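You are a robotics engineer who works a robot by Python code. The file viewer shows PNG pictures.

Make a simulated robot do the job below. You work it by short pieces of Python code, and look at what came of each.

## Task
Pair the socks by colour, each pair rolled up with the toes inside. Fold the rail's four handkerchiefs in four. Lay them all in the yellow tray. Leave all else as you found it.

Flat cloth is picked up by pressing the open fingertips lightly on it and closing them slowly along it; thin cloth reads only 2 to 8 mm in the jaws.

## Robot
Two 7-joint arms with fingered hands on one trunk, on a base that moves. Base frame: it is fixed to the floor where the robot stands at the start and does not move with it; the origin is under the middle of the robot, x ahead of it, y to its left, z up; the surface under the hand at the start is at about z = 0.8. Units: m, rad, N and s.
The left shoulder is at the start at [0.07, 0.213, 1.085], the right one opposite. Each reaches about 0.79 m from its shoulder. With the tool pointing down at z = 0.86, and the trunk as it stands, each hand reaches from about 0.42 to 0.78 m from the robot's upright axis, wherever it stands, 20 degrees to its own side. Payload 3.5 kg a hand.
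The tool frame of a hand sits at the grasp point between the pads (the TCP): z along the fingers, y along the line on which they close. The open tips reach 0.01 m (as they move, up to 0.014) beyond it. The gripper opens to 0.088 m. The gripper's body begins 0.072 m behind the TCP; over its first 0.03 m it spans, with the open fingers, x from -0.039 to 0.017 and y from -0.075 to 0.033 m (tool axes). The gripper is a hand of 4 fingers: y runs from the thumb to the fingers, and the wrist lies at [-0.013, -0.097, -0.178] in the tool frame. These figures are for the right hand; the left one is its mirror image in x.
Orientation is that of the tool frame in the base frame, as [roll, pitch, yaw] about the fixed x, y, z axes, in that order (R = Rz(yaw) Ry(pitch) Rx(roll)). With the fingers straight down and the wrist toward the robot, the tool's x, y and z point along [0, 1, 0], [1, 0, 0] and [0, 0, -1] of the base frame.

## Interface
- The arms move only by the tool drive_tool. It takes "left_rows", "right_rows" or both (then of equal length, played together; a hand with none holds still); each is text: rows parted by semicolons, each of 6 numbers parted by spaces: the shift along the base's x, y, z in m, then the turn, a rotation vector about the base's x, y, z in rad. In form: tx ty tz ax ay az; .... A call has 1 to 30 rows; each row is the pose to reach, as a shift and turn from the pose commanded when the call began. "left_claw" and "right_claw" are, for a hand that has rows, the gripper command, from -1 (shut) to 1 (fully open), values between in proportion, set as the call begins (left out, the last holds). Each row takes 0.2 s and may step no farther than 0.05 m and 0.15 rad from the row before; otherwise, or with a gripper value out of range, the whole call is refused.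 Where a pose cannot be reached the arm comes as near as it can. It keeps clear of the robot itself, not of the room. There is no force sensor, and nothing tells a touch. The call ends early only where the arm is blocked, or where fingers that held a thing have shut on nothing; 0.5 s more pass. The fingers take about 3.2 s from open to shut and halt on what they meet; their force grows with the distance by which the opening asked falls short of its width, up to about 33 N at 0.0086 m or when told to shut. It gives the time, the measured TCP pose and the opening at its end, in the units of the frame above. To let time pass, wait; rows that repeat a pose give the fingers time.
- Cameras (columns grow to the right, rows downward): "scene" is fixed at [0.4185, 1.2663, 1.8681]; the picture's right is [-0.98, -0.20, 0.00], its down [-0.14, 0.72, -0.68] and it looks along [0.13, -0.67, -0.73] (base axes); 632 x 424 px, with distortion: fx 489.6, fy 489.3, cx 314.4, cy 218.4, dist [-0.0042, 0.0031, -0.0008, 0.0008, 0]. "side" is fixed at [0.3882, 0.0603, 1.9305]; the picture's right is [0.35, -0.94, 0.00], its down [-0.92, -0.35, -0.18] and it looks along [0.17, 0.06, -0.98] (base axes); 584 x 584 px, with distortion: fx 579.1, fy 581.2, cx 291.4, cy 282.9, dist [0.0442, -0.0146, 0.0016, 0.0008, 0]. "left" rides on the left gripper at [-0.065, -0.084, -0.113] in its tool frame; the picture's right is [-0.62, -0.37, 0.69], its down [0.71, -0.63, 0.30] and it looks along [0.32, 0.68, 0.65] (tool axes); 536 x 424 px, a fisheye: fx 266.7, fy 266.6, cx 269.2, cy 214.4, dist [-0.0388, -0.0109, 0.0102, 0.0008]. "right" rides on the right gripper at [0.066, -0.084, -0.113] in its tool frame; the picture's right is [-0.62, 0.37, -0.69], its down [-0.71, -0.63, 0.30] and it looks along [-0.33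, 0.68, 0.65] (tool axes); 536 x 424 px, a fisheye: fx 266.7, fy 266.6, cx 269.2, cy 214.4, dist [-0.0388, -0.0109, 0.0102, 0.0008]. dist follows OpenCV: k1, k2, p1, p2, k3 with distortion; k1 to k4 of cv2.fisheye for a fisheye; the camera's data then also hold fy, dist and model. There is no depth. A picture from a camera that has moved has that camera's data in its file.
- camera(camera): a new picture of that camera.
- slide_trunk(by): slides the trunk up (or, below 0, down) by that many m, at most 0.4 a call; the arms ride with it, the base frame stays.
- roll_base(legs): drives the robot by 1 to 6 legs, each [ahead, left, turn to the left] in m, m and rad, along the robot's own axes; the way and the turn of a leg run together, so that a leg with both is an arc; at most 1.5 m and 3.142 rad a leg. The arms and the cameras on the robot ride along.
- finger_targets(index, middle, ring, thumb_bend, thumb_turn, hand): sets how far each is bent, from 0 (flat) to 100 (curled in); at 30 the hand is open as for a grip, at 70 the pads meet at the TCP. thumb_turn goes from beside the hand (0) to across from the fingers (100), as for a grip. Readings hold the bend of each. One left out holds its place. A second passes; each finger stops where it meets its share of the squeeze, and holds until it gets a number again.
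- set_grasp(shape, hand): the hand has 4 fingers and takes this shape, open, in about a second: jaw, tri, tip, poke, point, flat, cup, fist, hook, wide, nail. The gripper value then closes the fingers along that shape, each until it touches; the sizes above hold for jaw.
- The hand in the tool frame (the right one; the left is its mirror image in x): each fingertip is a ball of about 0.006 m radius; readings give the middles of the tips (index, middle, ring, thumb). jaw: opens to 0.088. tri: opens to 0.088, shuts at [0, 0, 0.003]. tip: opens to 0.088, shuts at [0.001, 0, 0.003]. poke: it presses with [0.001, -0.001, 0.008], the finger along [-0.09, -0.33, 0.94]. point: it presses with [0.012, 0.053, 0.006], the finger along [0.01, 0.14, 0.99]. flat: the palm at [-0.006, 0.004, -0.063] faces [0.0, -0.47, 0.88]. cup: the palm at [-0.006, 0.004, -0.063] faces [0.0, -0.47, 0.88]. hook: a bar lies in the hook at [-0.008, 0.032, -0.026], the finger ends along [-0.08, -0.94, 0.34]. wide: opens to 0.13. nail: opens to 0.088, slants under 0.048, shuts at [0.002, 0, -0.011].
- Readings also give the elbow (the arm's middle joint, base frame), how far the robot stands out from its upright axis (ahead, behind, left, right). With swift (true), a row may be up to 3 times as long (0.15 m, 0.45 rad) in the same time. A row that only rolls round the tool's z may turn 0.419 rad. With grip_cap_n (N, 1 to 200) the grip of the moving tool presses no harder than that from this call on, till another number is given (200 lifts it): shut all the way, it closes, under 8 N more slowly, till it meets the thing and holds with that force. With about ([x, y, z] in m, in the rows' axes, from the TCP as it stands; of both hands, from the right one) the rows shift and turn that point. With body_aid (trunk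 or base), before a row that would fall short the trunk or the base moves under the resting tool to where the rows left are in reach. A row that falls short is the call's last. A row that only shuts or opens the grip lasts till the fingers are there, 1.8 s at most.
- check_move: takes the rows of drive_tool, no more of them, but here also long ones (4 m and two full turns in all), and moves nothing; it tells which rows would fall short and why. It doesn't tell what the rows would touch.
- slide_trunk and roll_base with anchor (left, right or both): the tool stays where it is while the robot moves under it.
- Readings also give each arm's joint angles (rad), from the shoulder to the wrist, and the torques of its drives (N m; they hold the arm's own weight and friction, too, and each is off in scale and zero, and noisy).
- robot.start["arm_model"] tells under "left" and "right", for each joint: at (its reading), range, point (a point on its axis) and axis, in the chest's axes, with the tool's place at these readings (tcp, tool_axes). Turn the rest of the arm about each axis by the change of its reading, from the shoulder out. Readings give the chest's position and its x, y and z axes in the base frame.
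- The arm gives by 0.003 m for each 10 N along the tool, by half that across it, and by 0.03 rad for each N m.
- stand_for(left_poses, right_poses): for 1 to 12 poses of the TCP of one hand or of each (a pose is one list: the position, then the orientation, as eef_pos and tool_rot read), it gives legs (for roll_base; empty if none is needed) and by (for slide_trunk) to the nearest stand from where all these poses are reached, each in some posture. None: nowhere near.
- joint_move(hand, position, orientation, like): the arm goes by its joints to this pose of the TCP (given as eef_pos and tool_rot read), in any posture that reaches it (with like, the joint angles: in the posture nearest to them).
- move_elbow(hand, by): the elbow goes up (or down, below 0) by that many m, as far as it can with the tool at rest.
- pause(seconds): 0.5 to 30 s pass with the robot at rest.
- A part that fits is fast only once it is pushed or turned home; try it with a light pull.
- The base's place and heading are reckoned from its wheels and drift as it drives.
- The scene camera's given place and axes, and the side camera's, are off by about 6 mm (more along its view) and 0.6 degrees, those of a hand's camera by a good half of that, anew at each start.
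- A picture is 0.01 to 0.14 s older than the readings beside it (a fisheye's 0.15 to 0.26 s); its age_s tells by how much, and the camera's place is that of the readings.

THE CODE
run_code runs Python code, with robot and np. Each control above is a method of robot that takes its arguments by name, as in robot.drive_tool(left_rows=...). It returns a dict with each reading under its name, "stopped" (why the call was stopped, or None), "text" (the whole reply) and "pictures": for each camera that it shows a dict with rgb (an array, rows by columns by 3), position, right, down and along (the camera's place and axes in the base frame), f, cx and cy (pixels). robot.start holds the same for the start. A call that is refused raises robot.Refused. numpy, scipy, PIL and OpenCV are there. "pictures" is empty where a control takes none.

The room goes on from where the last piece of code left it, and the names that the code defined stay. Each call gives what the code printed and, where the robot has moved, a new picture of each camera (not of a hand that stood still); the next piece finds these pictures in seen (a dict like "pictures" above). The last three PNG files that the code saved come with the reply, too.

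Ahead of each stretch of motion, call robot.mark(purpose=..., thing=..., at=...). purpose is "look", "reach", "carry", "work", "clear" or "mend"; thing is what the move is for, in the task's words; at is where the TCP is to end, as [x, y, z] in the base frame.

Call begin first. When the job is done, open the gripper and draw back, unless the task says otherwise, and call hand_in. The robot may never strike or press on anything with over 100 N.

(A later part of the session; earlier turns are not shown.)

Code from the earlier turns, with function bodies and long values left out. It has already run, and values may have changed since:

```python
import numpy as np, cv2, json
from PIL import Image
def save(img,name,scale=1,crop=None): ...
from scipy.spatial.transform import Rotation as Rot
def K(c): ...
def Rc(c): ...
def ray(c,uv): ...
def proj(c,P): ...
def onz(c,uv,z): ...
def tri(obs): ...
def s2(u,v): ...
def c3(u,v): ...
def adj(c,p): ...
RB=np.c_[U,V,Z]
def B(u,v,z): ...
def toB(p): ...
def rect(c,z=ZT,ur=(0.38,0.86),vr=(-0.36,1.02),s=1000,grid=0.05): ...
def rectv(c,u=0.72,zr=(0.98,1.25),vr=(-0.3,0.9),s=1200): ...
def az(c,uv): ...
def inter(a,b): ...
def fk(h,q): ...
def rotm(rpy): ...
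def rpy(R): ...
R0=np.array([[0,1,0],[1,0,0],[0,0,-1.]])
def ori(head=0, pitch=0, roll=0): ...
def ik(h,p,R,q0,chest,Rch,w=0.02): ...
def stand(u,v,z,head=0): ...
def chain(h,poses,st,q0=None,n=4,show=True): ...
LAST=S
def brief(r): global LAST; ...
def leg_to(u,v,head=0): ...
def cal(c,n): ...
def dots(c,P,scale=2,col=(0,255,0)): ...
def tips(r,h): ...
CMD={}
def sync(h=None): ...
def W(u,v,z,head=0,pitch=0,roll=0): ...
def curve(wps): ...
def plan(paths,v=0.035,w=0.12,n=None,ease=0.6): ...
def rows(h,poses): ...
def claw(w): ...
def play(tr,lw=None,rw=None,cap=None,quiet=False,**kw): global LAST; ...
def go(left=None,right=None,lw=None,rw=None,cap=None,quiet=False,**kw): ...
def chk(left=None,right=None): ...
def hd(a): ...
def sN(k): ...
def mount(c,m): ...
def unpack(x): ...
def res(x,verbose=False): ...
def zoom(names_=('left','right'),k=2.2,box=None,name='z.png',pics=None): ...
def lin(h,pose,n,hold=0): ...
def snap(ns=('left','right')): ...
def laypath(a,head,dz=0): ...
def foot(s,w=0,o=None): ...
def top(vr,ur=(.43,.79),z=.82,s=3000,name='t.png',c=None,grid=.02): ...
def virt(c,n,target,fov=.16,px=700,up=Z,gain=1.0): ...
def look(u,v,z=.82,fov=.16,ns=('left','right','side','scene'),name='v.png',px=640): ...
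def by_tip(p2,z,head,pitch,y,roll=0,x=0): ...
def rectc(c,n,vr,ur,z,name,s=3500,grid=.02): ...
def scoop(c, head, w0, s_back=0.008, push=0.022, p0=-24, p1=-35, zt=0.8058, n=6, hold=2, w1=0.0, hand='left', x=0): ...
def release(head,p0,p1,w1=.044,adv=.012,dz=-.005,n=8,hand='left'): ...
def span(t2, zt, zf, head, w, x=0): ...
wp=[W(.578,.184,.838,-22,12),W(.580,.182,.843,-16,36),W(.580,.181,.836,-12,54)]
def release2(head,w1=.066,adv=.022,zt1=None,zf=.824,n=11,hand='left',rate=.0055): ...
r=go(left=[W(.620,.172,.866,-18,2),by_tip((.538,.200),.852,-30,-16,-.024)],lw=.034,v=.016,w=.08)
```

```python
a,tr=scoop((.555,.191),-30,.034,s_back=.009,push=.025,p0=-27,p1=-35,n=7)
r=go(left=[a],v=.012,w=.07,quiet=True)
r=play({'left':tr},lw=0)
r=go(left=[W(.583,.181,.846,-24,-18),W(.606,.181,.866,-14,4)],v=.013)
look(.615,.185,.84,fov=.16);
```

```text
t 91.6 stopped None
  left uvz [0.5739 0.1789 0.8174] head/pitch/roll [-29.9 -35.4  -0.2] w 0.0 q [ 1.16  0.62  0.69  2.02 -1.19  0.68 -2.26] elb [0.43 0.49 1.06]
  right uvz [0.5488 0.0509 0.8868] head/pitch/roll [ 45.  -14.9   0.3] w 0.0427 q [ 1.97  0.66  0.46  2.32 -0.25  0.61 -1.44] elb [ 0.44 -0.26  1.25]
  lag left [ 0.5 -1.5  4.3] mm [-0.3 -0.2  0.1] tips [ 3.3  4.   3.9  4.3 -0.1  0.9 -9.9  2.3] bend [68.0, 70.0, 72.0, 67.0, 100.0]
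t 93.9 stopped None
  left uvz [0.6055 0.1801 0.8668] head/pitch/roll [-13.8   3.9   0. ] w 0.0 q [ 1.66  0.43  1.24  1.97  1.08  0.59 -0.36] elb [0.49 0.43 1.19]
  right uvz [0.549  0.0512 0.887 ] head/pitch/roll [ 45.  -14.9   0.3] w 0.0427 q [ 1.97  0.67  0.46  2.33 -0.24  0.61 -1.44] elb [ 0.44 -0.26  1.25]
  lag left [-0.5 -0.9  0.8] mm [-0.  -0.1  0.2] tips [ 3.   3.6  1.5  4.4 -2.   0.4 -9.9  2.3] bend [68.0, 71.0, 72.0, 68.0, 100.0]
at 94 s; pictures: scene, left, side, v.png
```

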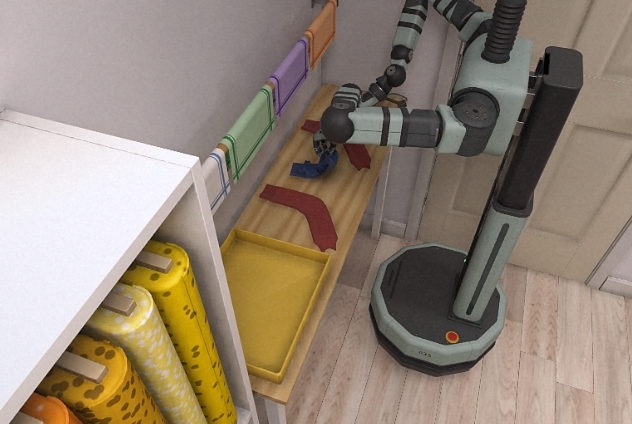

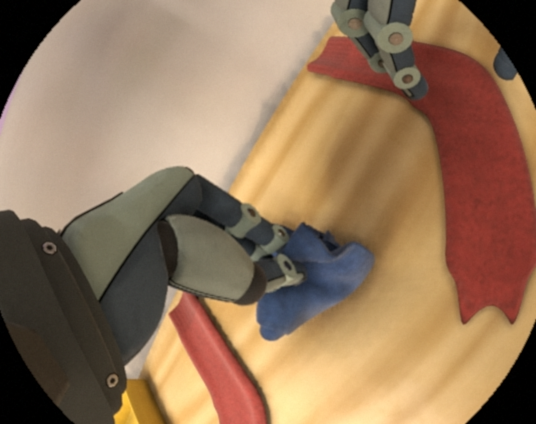

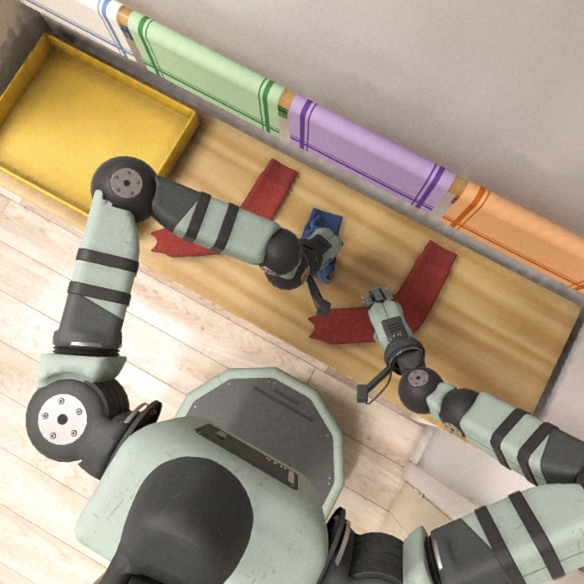

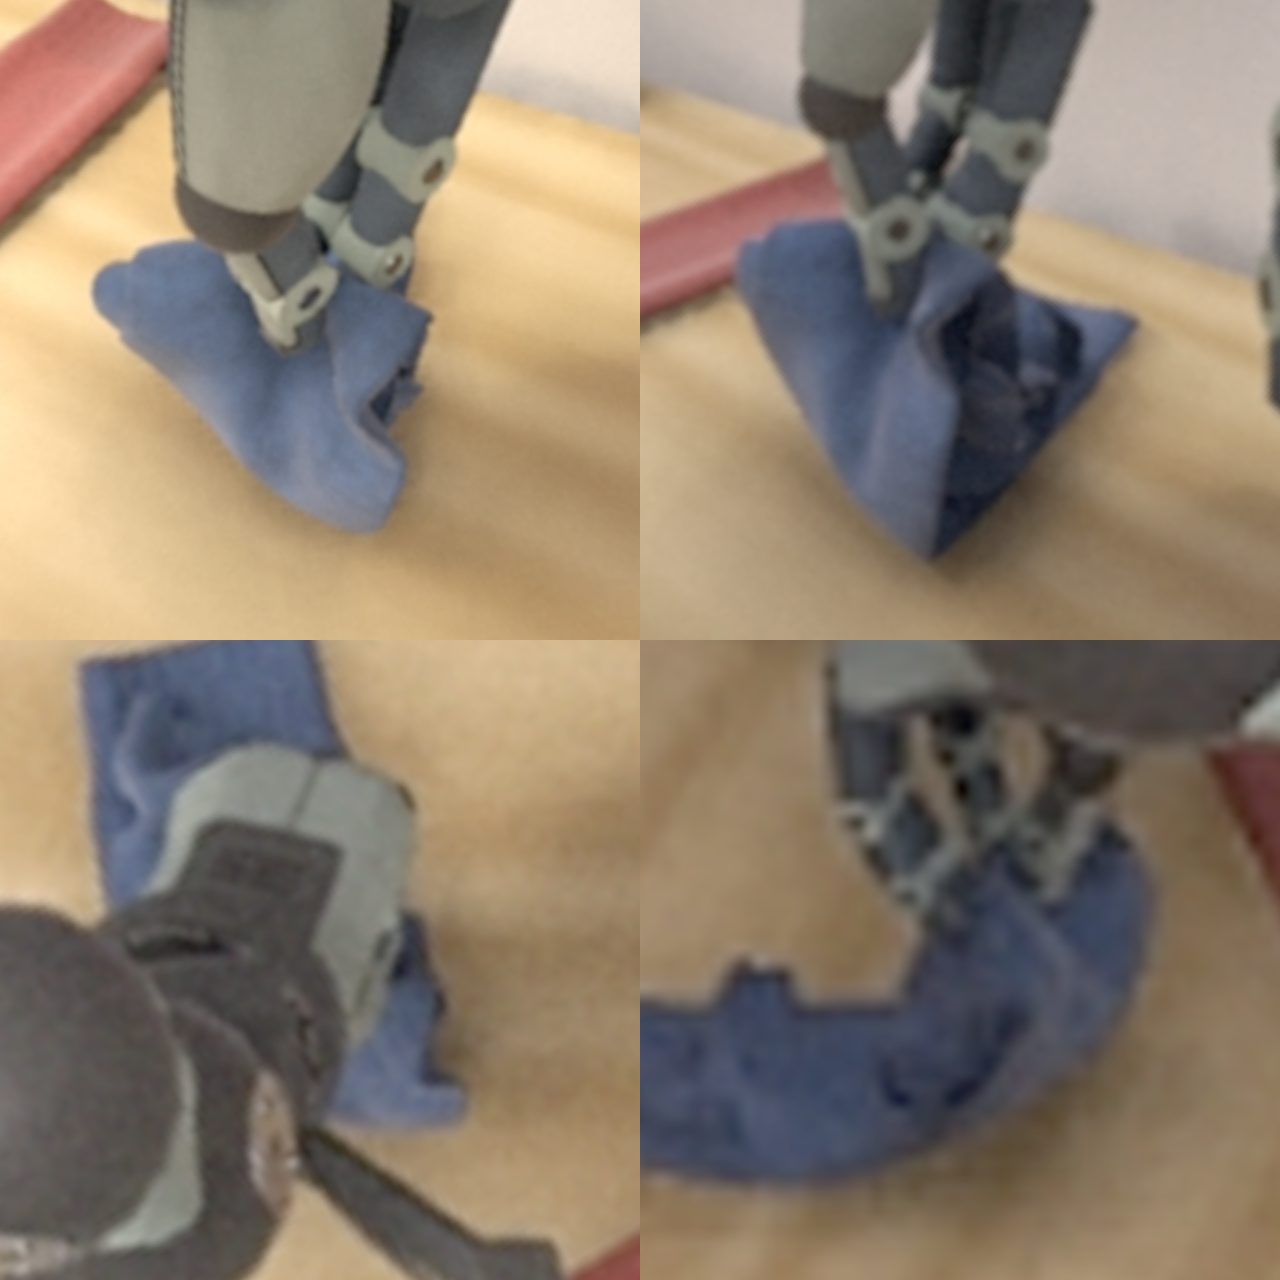

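```python
wp=[W(.632,.192,.865,-2,14),W(.655,.202,.843,8,24)]
chk(left=wp)
r=go(left=wp,v=.012)
look(.64,.20,.83,fov=.16);
```

```text
every row is in reach
left fingertips at the last pose, as now bent (base frame): [[0.678, 0.101, 0.839], [0.677, 0.117, 0.84], [0.675, 0.13, 0.845], [0.666, 0.106, 0.845]]
t 95.8 stopped None
  left uvz [0.6549 0.201  0.844 ] head/pitch/roll [ 7.8 23.9  0.1] w 0.0 q [ 1.62  0.26  1.25  1.37  1.21  0.12 -0.32] elb [0.5  0.38 1.18]
  right uvz [0.5489 0.0512 0.8871] head/pitch/roll [ 45.  -14.9   0.3] w 0.0427 q [ 1.97  0.67  0.46  2.33 -0.24  0.61 -1.44] elb [ 0.44 -0.26  1.25]
  lag left [-0.1 -1.   1. ] mm [ 0.1 -0.1 -0.2] tips [ 3.   3.6  1.5  4.4 -2.   0.4 -8.9  2.6] bend [68.0, 71.0, 72.0, 69.0, 100.0]
at 96 s; pictures: scene, left, side, v.png
```

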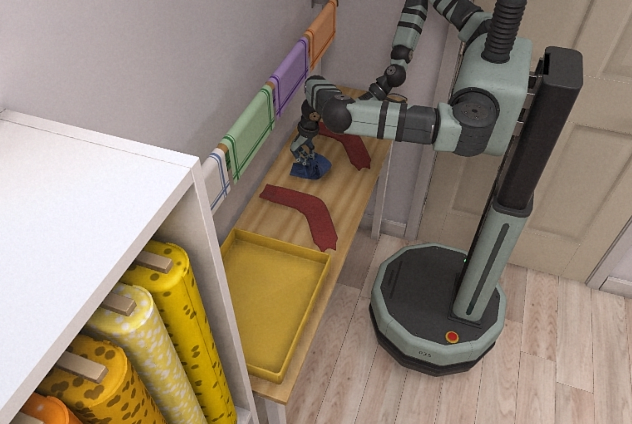

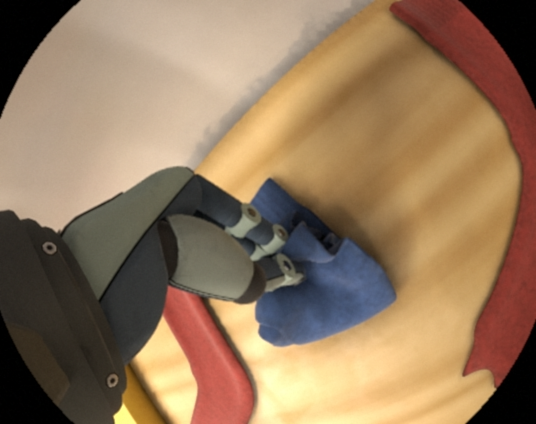

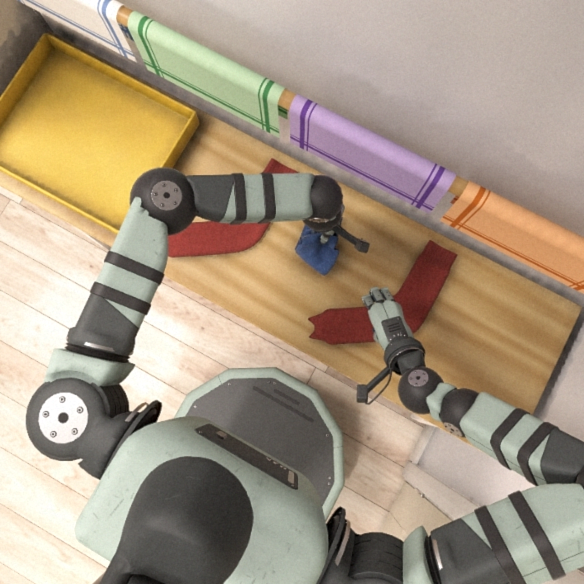

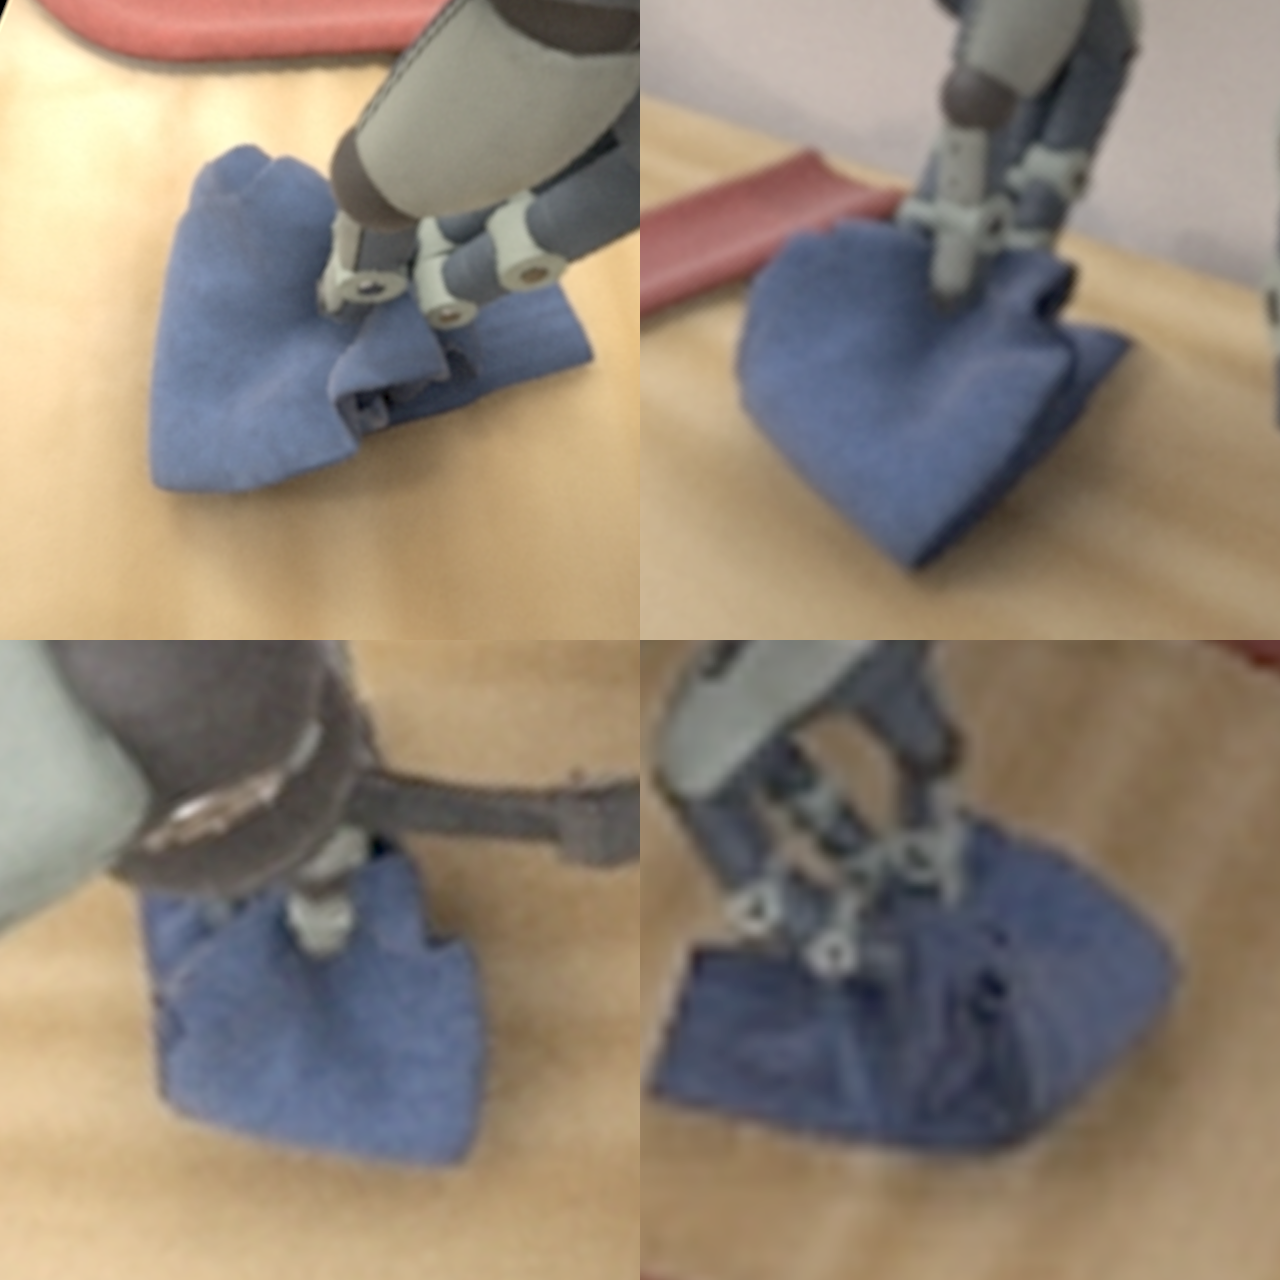

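```python
r=go(left=[W(.661,.205,.836,12,24)],v=.008,quiet=True)
r=play({'left':release(12,24,-14,w1=.040,adv=.004,dz=-.001,n=7)},lw=.040)
look(.65,.205,.83,fov=.16);
```

```text
t 98.6 stopped None
  left uvz [0.6805 0.208  0.8457] head/pitch/roll [ 12.3 -14.   -0.4] w 0.0402 q [1.59 0.22 1.1  1.71 1.25 0.93 0.2 ] elb [0.5  0.37 1.17]
  right uvz [0.5487 0.0512 0.887 ] head/pitch/roll [ 45.  -14.9   0.3] w 0.0427 q [ 1.97  0.67  0.46  2.33 -0.25  0.61 -1.44] elb [ 0.44 -0.26  1.25]
  lag left [-0.3 -1.2  1.2] mm [-0.4 -0.1  0.3] tips [ 26.6   3.2  26.1   3.8  26.4   0.1 -27.5   3.3] bend [52.0, 52.0, 52.0, 52.0, 100.0]
at 99 s; pictures: scene, left, side, v.png
```

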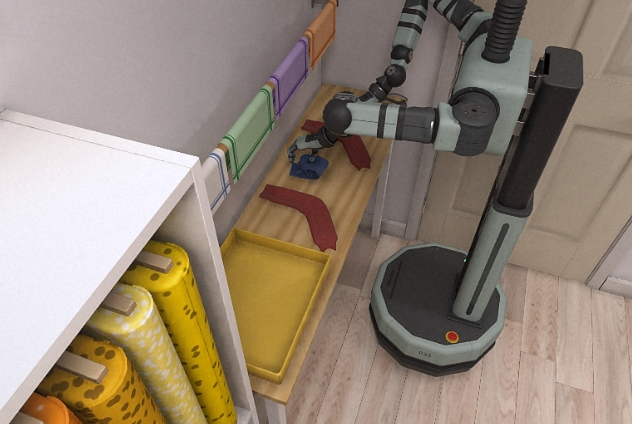

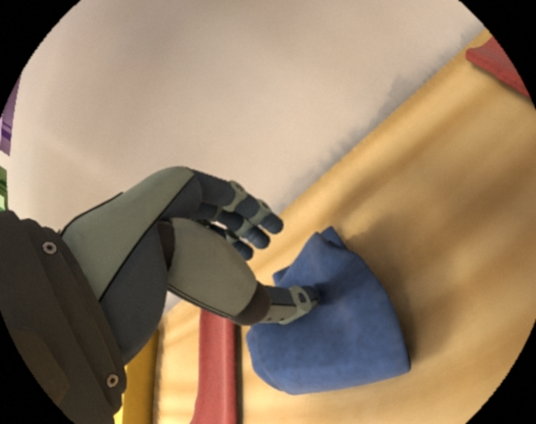

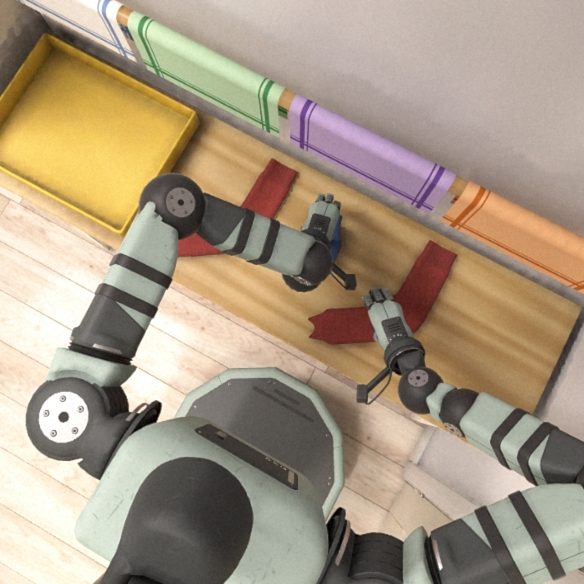

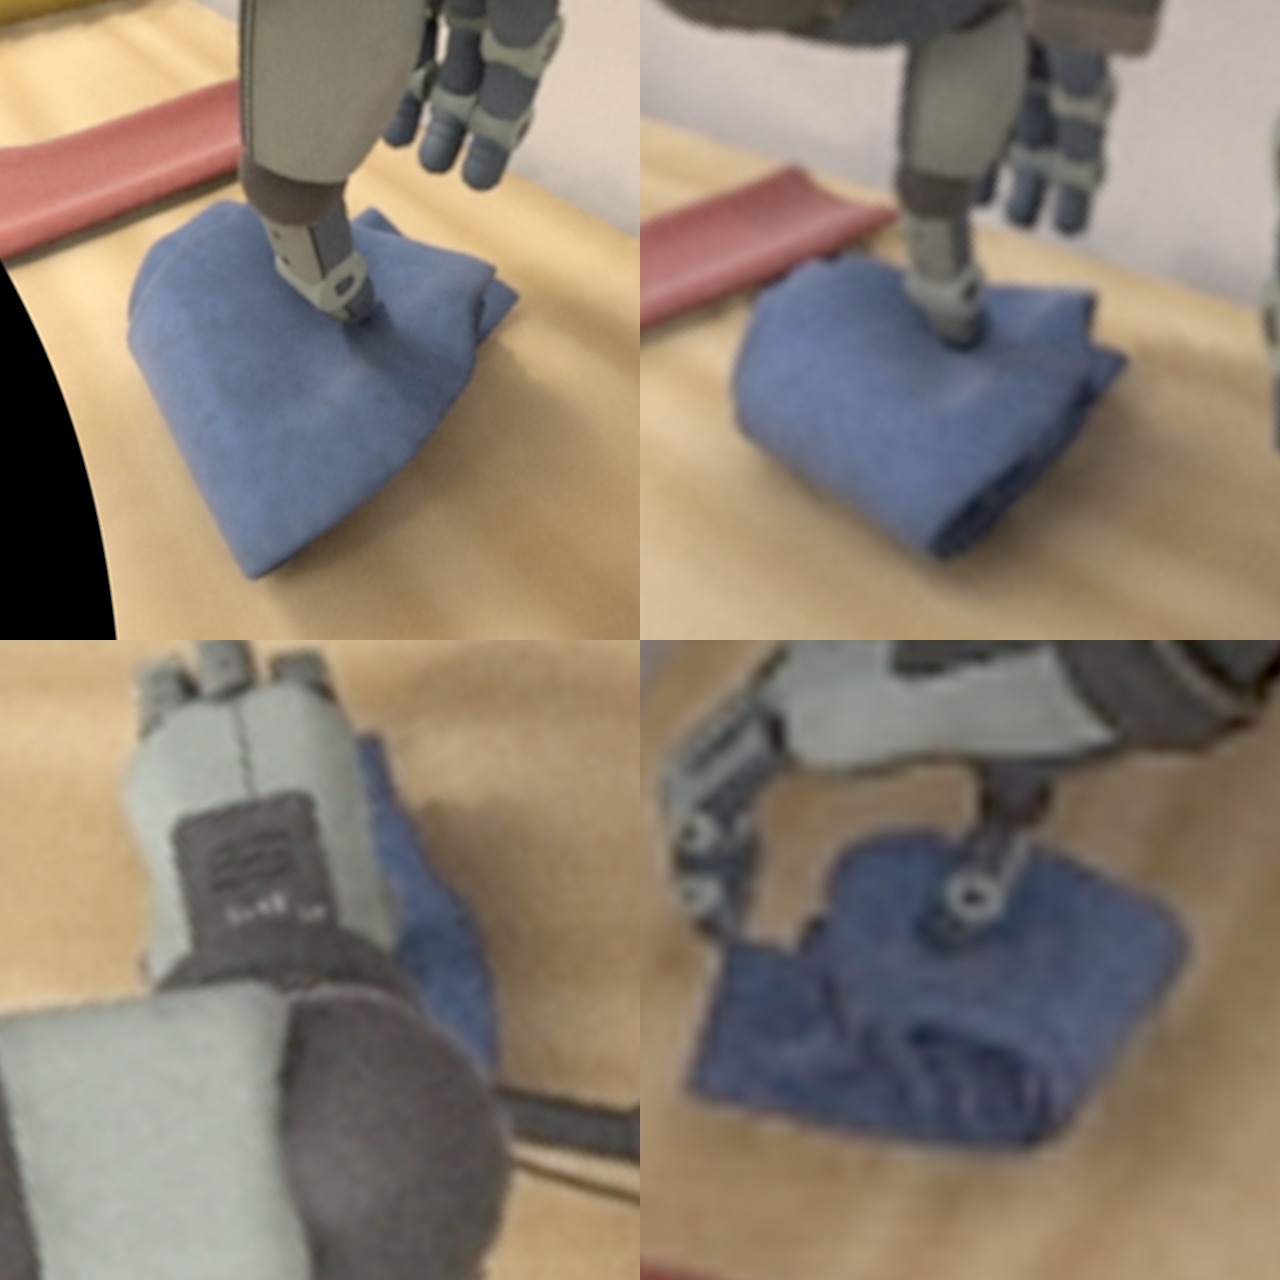

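```python
r=go(left=[W(.672,.207,.872,8,-14),by_tip((.578,.203),.858,-6,-20,-.028)],lw=.044,v=.02,w=.08)
p=look(.64,.205,.82,fov=.18);top((.10,.30),(.52,.76),z=.82,s=3200);
```

```text
t 100.4 stopped None
  left uvz [0.6033 0.1997 0.8719] head/pitch/roll [ -5.8 -20.   -0.3] w 0.0432 q [1.68 0.26 0.98 2.16 1.32 1.19 0.34] elb [0.5  0.39 1.19]
  right uvz [0.5483 0.0513 0.887 ] head/pitch/roll [ 45.  -14.9   0.4] w 0.0427 q [ 1.97  0.67  0.46  2.32 -0.25  0.61 -1.44] elb [ 0.44 -0.26  1.25]
  lag left [ 0.1 -0.7  1.5] mm [-0.3  0.1  0.2] tips [ 28.    3.4  27.9   4.3  27.9  -0.1 -28.1   3.1] bend [50.0, 50.0, 50.0, 50.0, 100.0]
at 100 s; pictures: scene, left, side, v.png, t.png
```

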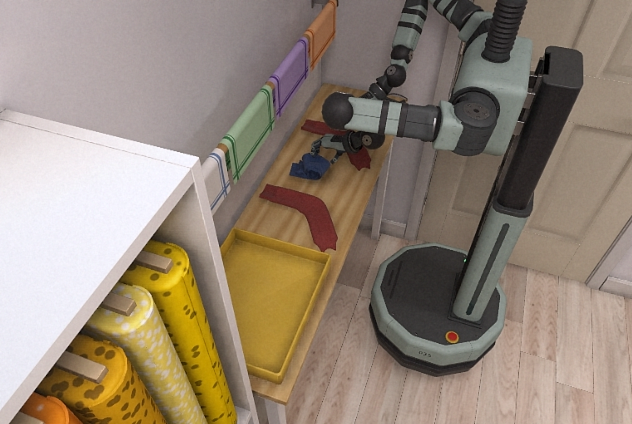

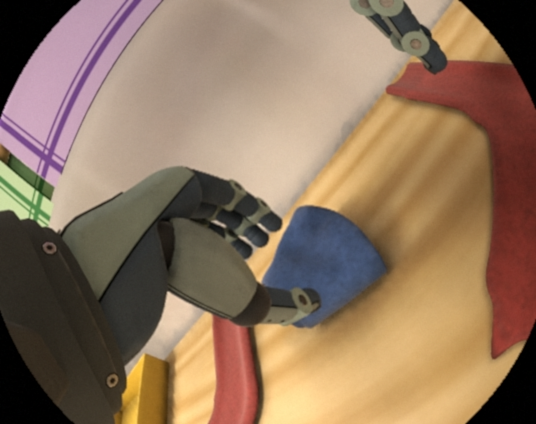

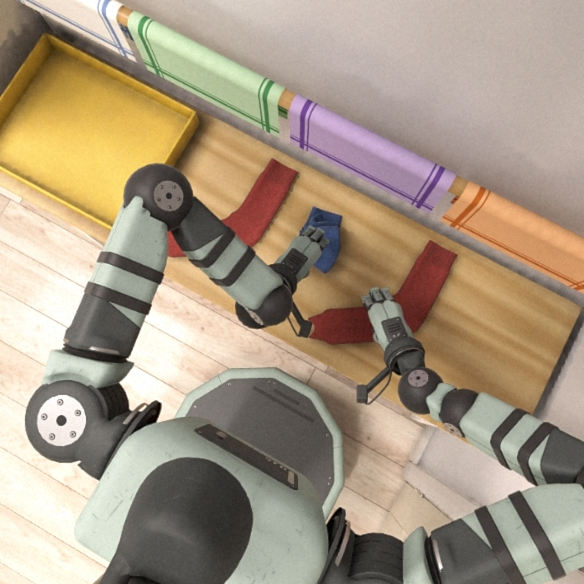

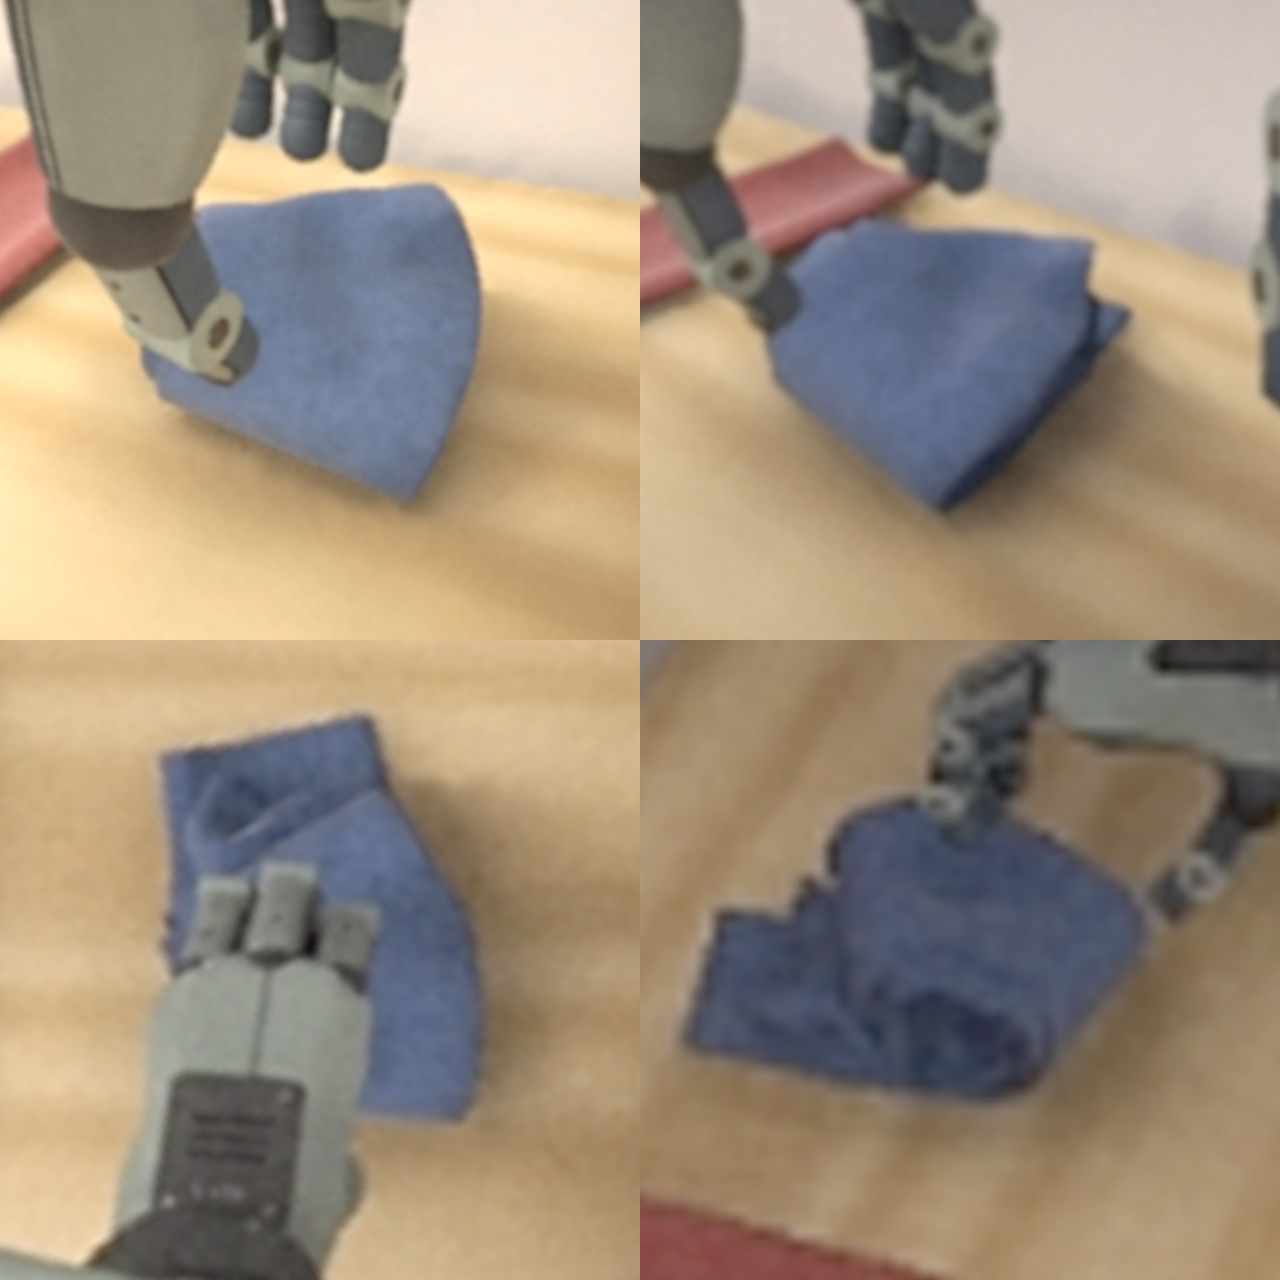

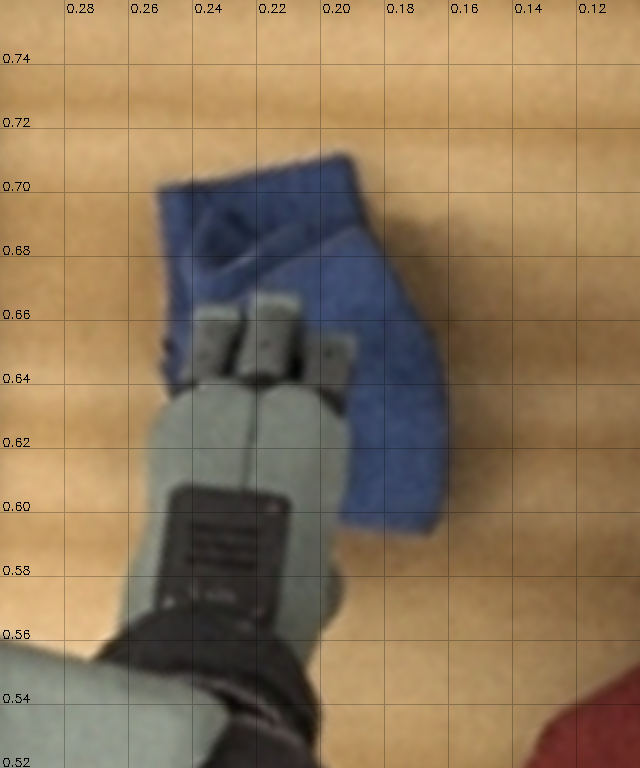

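```python
def curstand(): 
    return np.array(LAST['chest position']),np.array(LAST['chest axes']).T
F2=np.array([.486,.1428]);F1=np.array([.486,.4999])
st=curstand()
ps=[W(*foot(.058,0,F1),.812,-57),W(*foot(.058,0,F2),.83,-57),W(*foot(.03,0,F2),.812,-57),W(*foot(.09,0,F2),.83,-57,45),W(*foot(.06,0,F2),.815,-57,-35),W(*foot(.13,0,F2),.84,-55,40),W(*foot(.12,0,F2),.815,-50,-35),W(.61,0,.84,-25,35),W(.58,0,.815,-25,-30),W(.68,-.01,.84,0,20)]
chain('left',ps,st,LAST['left_joint angles']);
chain('right',[W(.72,.2,.93),W(.72,.345,.81),W(.70,-.05,.9),W(.70,-.015,.82),W(.62,-.17,.90,10),W(.56,-.16,.92,20,-10)],st,LAST['right_joint angles']);
print(LAST['left_joint angles'])
```

```text
left [0.518 0.451 0.812] err 0.0002 [ 2.02  0.53 -0.51  1.88 -0.9  -0.12 -1.59] elbow [0.44 0.5  1.26] wrist [0.48 0.54 0.99]
left [0.518 0.094 0.83 ] err 0.0000 [ 2.11 -0.31  0.28  2.06 -0.3   0.5  -0.69] elbow [0.46 0.24 1.29] wrist [0.48 0.18 1.01]
left [0.502 0.118 0.812] err 0.0000 [ 2.04 -0.28  0.22  2.11 -0.38  0.58 -0.81] elbow [0.47 0.25 1.28] wrist [0.46 0.21 0.99]
left [0.535 0.067 0.83 ] err 0.0002 [ 1.59 -0.37  1.1   0.98  1.31 -0.32 -1.2 ] elbow [0.47 0.21 1.17] wrist [0.58 0.03 1.02]
left [0.519 0.092 0.815] err 0.0002 [ 1.02  0.69  1.05  2.01 -0.56  0.34 -2.26] elbow [0.41 0.51 1.04] wrist [0.43 0.25 0.91]
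left [0.557 0.034 0.84 ] err 0.0083 [ 1.48 -0.37  1.38  0.81  1.44 -0.06 -1.35] elbow [0.47 0.2  1.15] wrist [0.59 0.02 1.04]
left [0.551 0.042 0.815] err 0.0002 [ 0.96  0.5   1.15  1.89 -0.58  0.52 -2.23] elbow [0.42 0.45 1.01] wrist [0.44 0.19 0.91]
left [0.61 0.   0.84] err 0.0267 [ 1.54 -0.37  1.24  0.73  1.25 -0.18 -0.86] elbow [0.47 0.21 1.16] wrist [0.62 0.03 1.04]
left [0.58  0.    0.815] err 0.0001 [ 1.53 -0.19  0.77  1.75  0.34  1.3  -0.48] elbow [0.49 0.26 1.14] wrist [0.43 0.08 0.92]
left [ 0.68 -0.01  0.84] err 0.0116 [ 1.   -0.37  2.54  0.68  0.77  1.37 -1.69] elbow [0.45 0.21 1.05] wrist [0.64 0.01 1.04]
right [0.72 0.2  0.93] err 0.0002 [ 1.94 -0.27  0.88  1.18  0.91  0.03 -0.03] elbow [0.48 0.01 1.26] wrist [0.62 0.19 1.11]
right [0.72  0.345 0.81 ] err 0.0511 [ 1.03 -0.37  1.95  0.69  0.47  1.07 -1.48] elbow [0.43 0.04 1.03] wrist [0.6  0.28 0.99]
right [ 0.7  -0.05  0.9 ] err 0.0014 [ 1.03  0.61  2.29  1.66  1.44  0.88 -0.94] elbow [ 0.44 -0.24  1.06] wrist [ 0.6  -0.06  1.08]
right [ 0.7   -0.015  0.82 ] err 0.0001 [ 0.89  0.56  2.16  1.58  1.04  0.97 -1.18] elbow [ 0.43 -0.23  1.03] wrist [ 0.6  -0.03  1.  ]
right [ 0.62 -0.17  0.9 ] err 0.0002 [ 0.77  1.18  2.42  2.01  1.15  0.5  -1.24] elbow [ 0.32 -0.35  1.1 ] wrist [ 0.53 -0.2   1.08]
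right [ 0.56 -0.16  0.92] err 0.0002 [ 0.46  1.6   2.42  2.33  0.54  0.38 -1.43] elbow [ 0.24 -0.38  1.18] wrist [ 0.45 -0.21  1.08]
[1.679, 0.264, 0.981, 2.157, 1.325, 1.187, 0.34]
at 100 s; pictures: none, as the robot has not moved
```

```python
F2=np.array([.4861,.1428]);F1=np.array([.4862,.4999])
wl=[W(.55,.165,.89,-30,-12),W(*foot(.026,-.001,F2),.835,-57,-3)];wr=[W(.65,.01,.89,18,-6),W(.728,-.013,.835,0,0)]
chk(left=wl,right=wr)
robot.mark(purpose='reach',thing='red sock',at=B(.728,-.013,.835).tolist())
r=go(left=wl,right=wr,lw=.032,rw=.032,v=.035)
p=snap()
Image.fromarray(np.hstack([rect(cal(p['left'],'left'),z=.805,ur=(.43,.58),vr=(.04,.2),s=4000,grid=.02),rect(cal(p['right'],'right'),z=.805,ur=(.64,.79),vr=(-.1,.06),s=4000,grid=.02)[:600]])).save('t.png') if False else None
rectc(p['left'],'left',(.04,.2),(.43,.58),.805,'a.png',4000);rectc(p['right'],'right',(-.1,.06),(.64,.79),.805,'b.png',4000)
print(toB(tips(r,'left')),toB(tips(r,'right')))
```

```text
every row is in reach
left fingertips at the last pose, as now bent (base frame): [[0.518, 0.02, 0.834], [0.531, 0.026, 0.833], [0.544, 0.032, 0.837], [0.499, 0.074, 0.831]]
right fingertips at the last pose, as now bent (base frame): [[0.745, -0.115, 0.833], [0.743, -0.129, 0.833], [0.742, -0.143, 0.836], [0.69, -0.112, 0.834]]
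t 103.7 stopped None
  left uvz [0.4999 0.1202 0.8361] head/pitch/roll [-56.7  -3.   -0.1] w 0.0312 q [ 1.79  0.37  0.75  2.22  0.18  0.61 -1.18] elb [0.49 0.42 1.22]
  right uvz [ 0.7272 -0.0139  0.8362] head/pitch/roll [-0.1  0.1  0.4] w 0.0334 q [ 1.87  0.26  0.62  1.57  0.52  0.34 -0.27] elb [ 0.49 -0.15  1.24]
  lag left [ 0.5 -0.2  1.1] mm [-0.1  0.1  0.3] tips [ 22.1   3.4  21.2   2.9  23.5  -0.3 -21.9   1.8] bend [55.0, 56.0, 55.0, 54.0, 100.0]
  lag right [-0.8 -0.9  1.2] mm [ 0.4  0.1 -0.1] tips [ 21.8   3.4  21.6   2.8  23.1   0.4 -22.9   2.3] bend [55.0, 55.0, 55.0, 54.0, 100.0]
[[0.508  0.0989 0.8339]
 [0.5187 0.1071 0.8343]
 [0.5315 0.1129 0.8376]
 [0.4881 0.1385 0.8332]] [[ 0.749  -0.0095  0.8328]
 [ 0.7488 -0.0227  0.8333]
 [ 0.7503 -0.0369  0.8356]
 [ 0.7043 -0.0134  0.8339]]
at 104 s; pictures: scene, right, left, side, a.png, b.png
```

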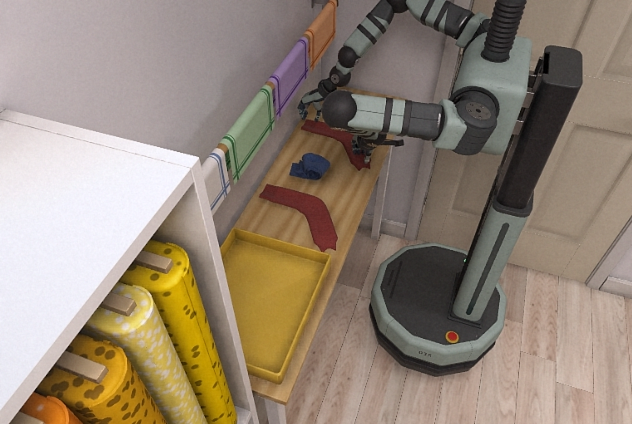

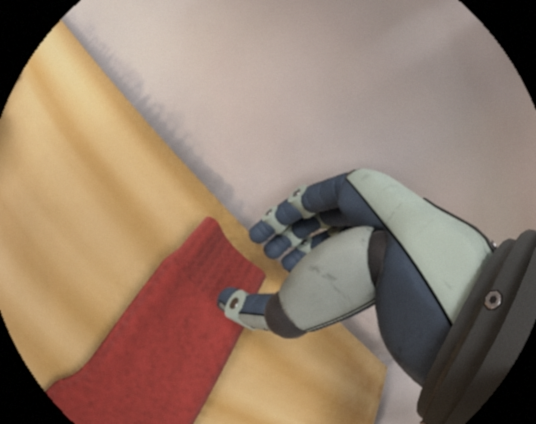

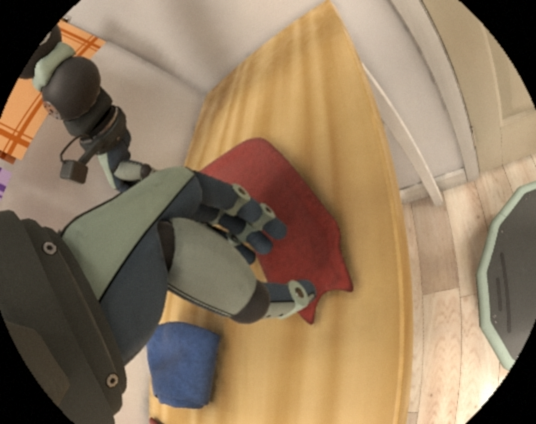

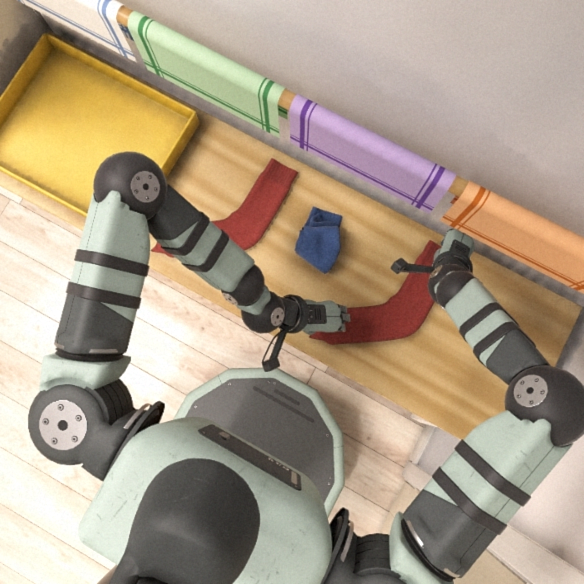

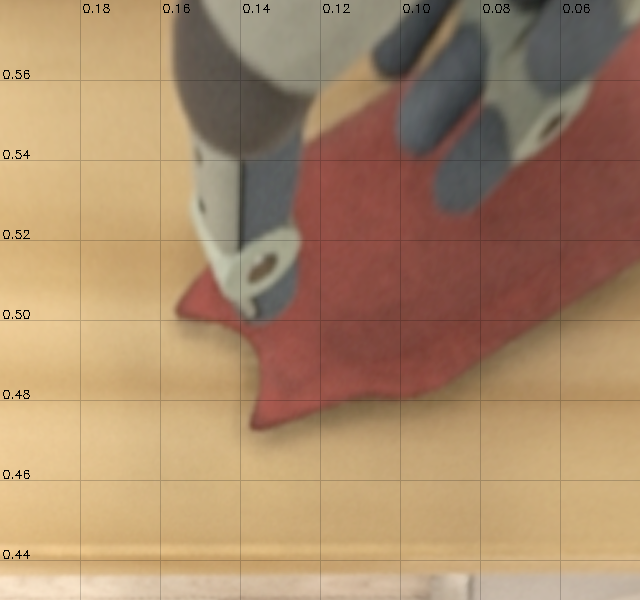

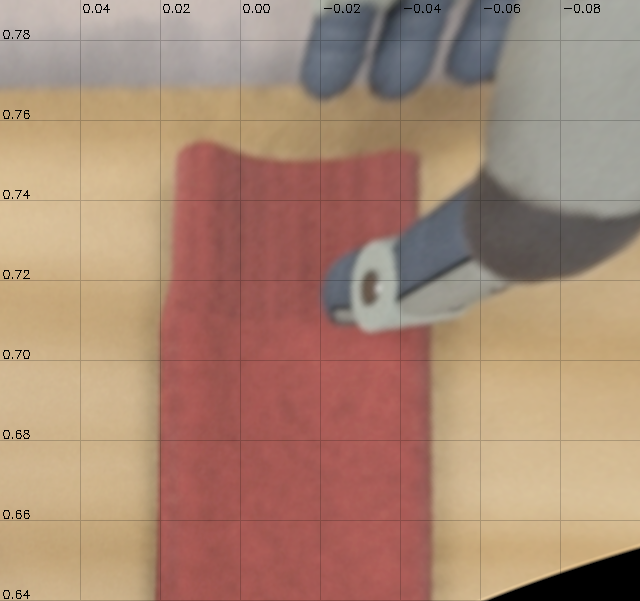

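```python
r=go(left=[W(*foot(.024,.001,F2),.8080,-57,-3)],right=[W(.721,-.011,.8078)],v=.012)
aL=foot(.038,.001,F2);aR=np.array([.707,-.011])
r=play({'left':lin('left',W(*aL,.8088,-57,-2),6,2),'right':lin('right',W(*aR,.8082),6,2)},lw=0,rw=0)
robot.mark(purpose='carry',thing='red sock',at=B(.675,.0,.935).tolist())
r=go(left=[W(aL[0],aL[1]-.002,.86,-57),W(aL[0]-.028,aL[1]+.005,.938,-57)],right=[W(aR[0]-.003,aR[1]+.003,.86),W(aR[0]-.033,aR[1]+.012,.935,0,-5)],v=.028)
zoom(pics=snap(),k=2.6)
```

```text
t 104.8 stopped None
  left uvz [0.5002 0.1223 0.8115] head/pitch/roll [-56.7  -3.1  -0.1] w 0.0317 q [ 1.71  0.37  0.72  2.16  0.11  0.62 -1.27] elb [0.49 0.42 1.19]
  right uvz [ 0.7202 -0.0117  0.8091] head/pitch/roll [-0.1  0.   0.4] w 0.0334 q [ 1.81  0.24  0.6   1.55  0.49  0.38 -0.27] elb [ 0.5  -0.15  1.22]
  lag left [ 0.1 -0.9  3.5] mm [-0.1  0.1  0.3] tips [ 22.1   3.4  21.2   2.9  23.5  -0.3 -21.9   1.8] bend [55.0, 56.0, 55.0, 54.0, 100.0]
  lag right [-0.8 -0.7  1.3] mm [ 0.4  0.  -0.1] tips [ 21.8   3.4  21.6   2.8  23.1   0.4 -22.9   2.3] bend [56.0, 55.0, 55.0, 54.0, 100.0]
t 107.0 stopped None
  left uvz [0.508  0.1108 0.8115] head/pitch/roll [-56.7  -2.    0. ] w 0.0 q [ 1.73  0.31  0.75  2.12  0.17  0.59 -1.19] elb [0.49 0.41 1.2 ]
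  right uvz [ 0.7065 -0.0123  0.81  ] head/pitch/roll [-0.1  0.1  0.5] w 0.0 q [ 1.83  0.26  0.6   1.62  0.5   0.42 -0.25] elb [ 0.5  -0.15  1.23]
  lag left [ 0.3 -0.7  2.7] mm [0.  0.  0.3] tips [ 2.   3.  -0.7  3.1 -2.1  1.1 -6.2  3.3] bend [70.0, 72.0, 72.0, 70.0, 100.0]
  lag right [-0.5 -1.3  1.8] mm [ 0.5  0.1 -0.1] tips [ 1.2  4.8 -0.8  2.9 -1.   1.2 -6.7  2.1] bend [70.0, 72.0, 72.0, 70.0, 100.0]
t 108.9 stopped None
  left uvz [0.4798 0.1153 0.9391] head/pitch/roll [-56.8   0.    0.2] w 0.0 q [ 2.16  0.34  0.94  2.4   0.49  0.42 -0.72] elb [0.46 0.41 1.32]
  right uvz [ 0.6734 -0.0003  0.9361] head/pitch/roll [-0.1 -4.6  0.2] w 0.0 q [ 2.17  0.32  0.71  1.98  0.74  0.43 -0.04] elb [ 0.46 -0.17  1.32]
  lag left [ 0.2 -1.2  1.1] mm [ 0.1 -0.1  0.2] tips [ 2.   3.  -1.   2.4 -2.1  1.1 -6.2  3.3] bend [70.0, 72.0, 72.0, 71.0, 100.0]
  lag right [-0.6 -1.3  1.1] mm [ 0.2  0.4 -0.1] tips [ 1.2  4.8 -2.   3.4 -1.   1.2 -6.7  2.1] bend [70.0, 72.0, 72.0, 71.0, 100.0]
at 109 s; pictures: scene, right, left, side, z.png
```

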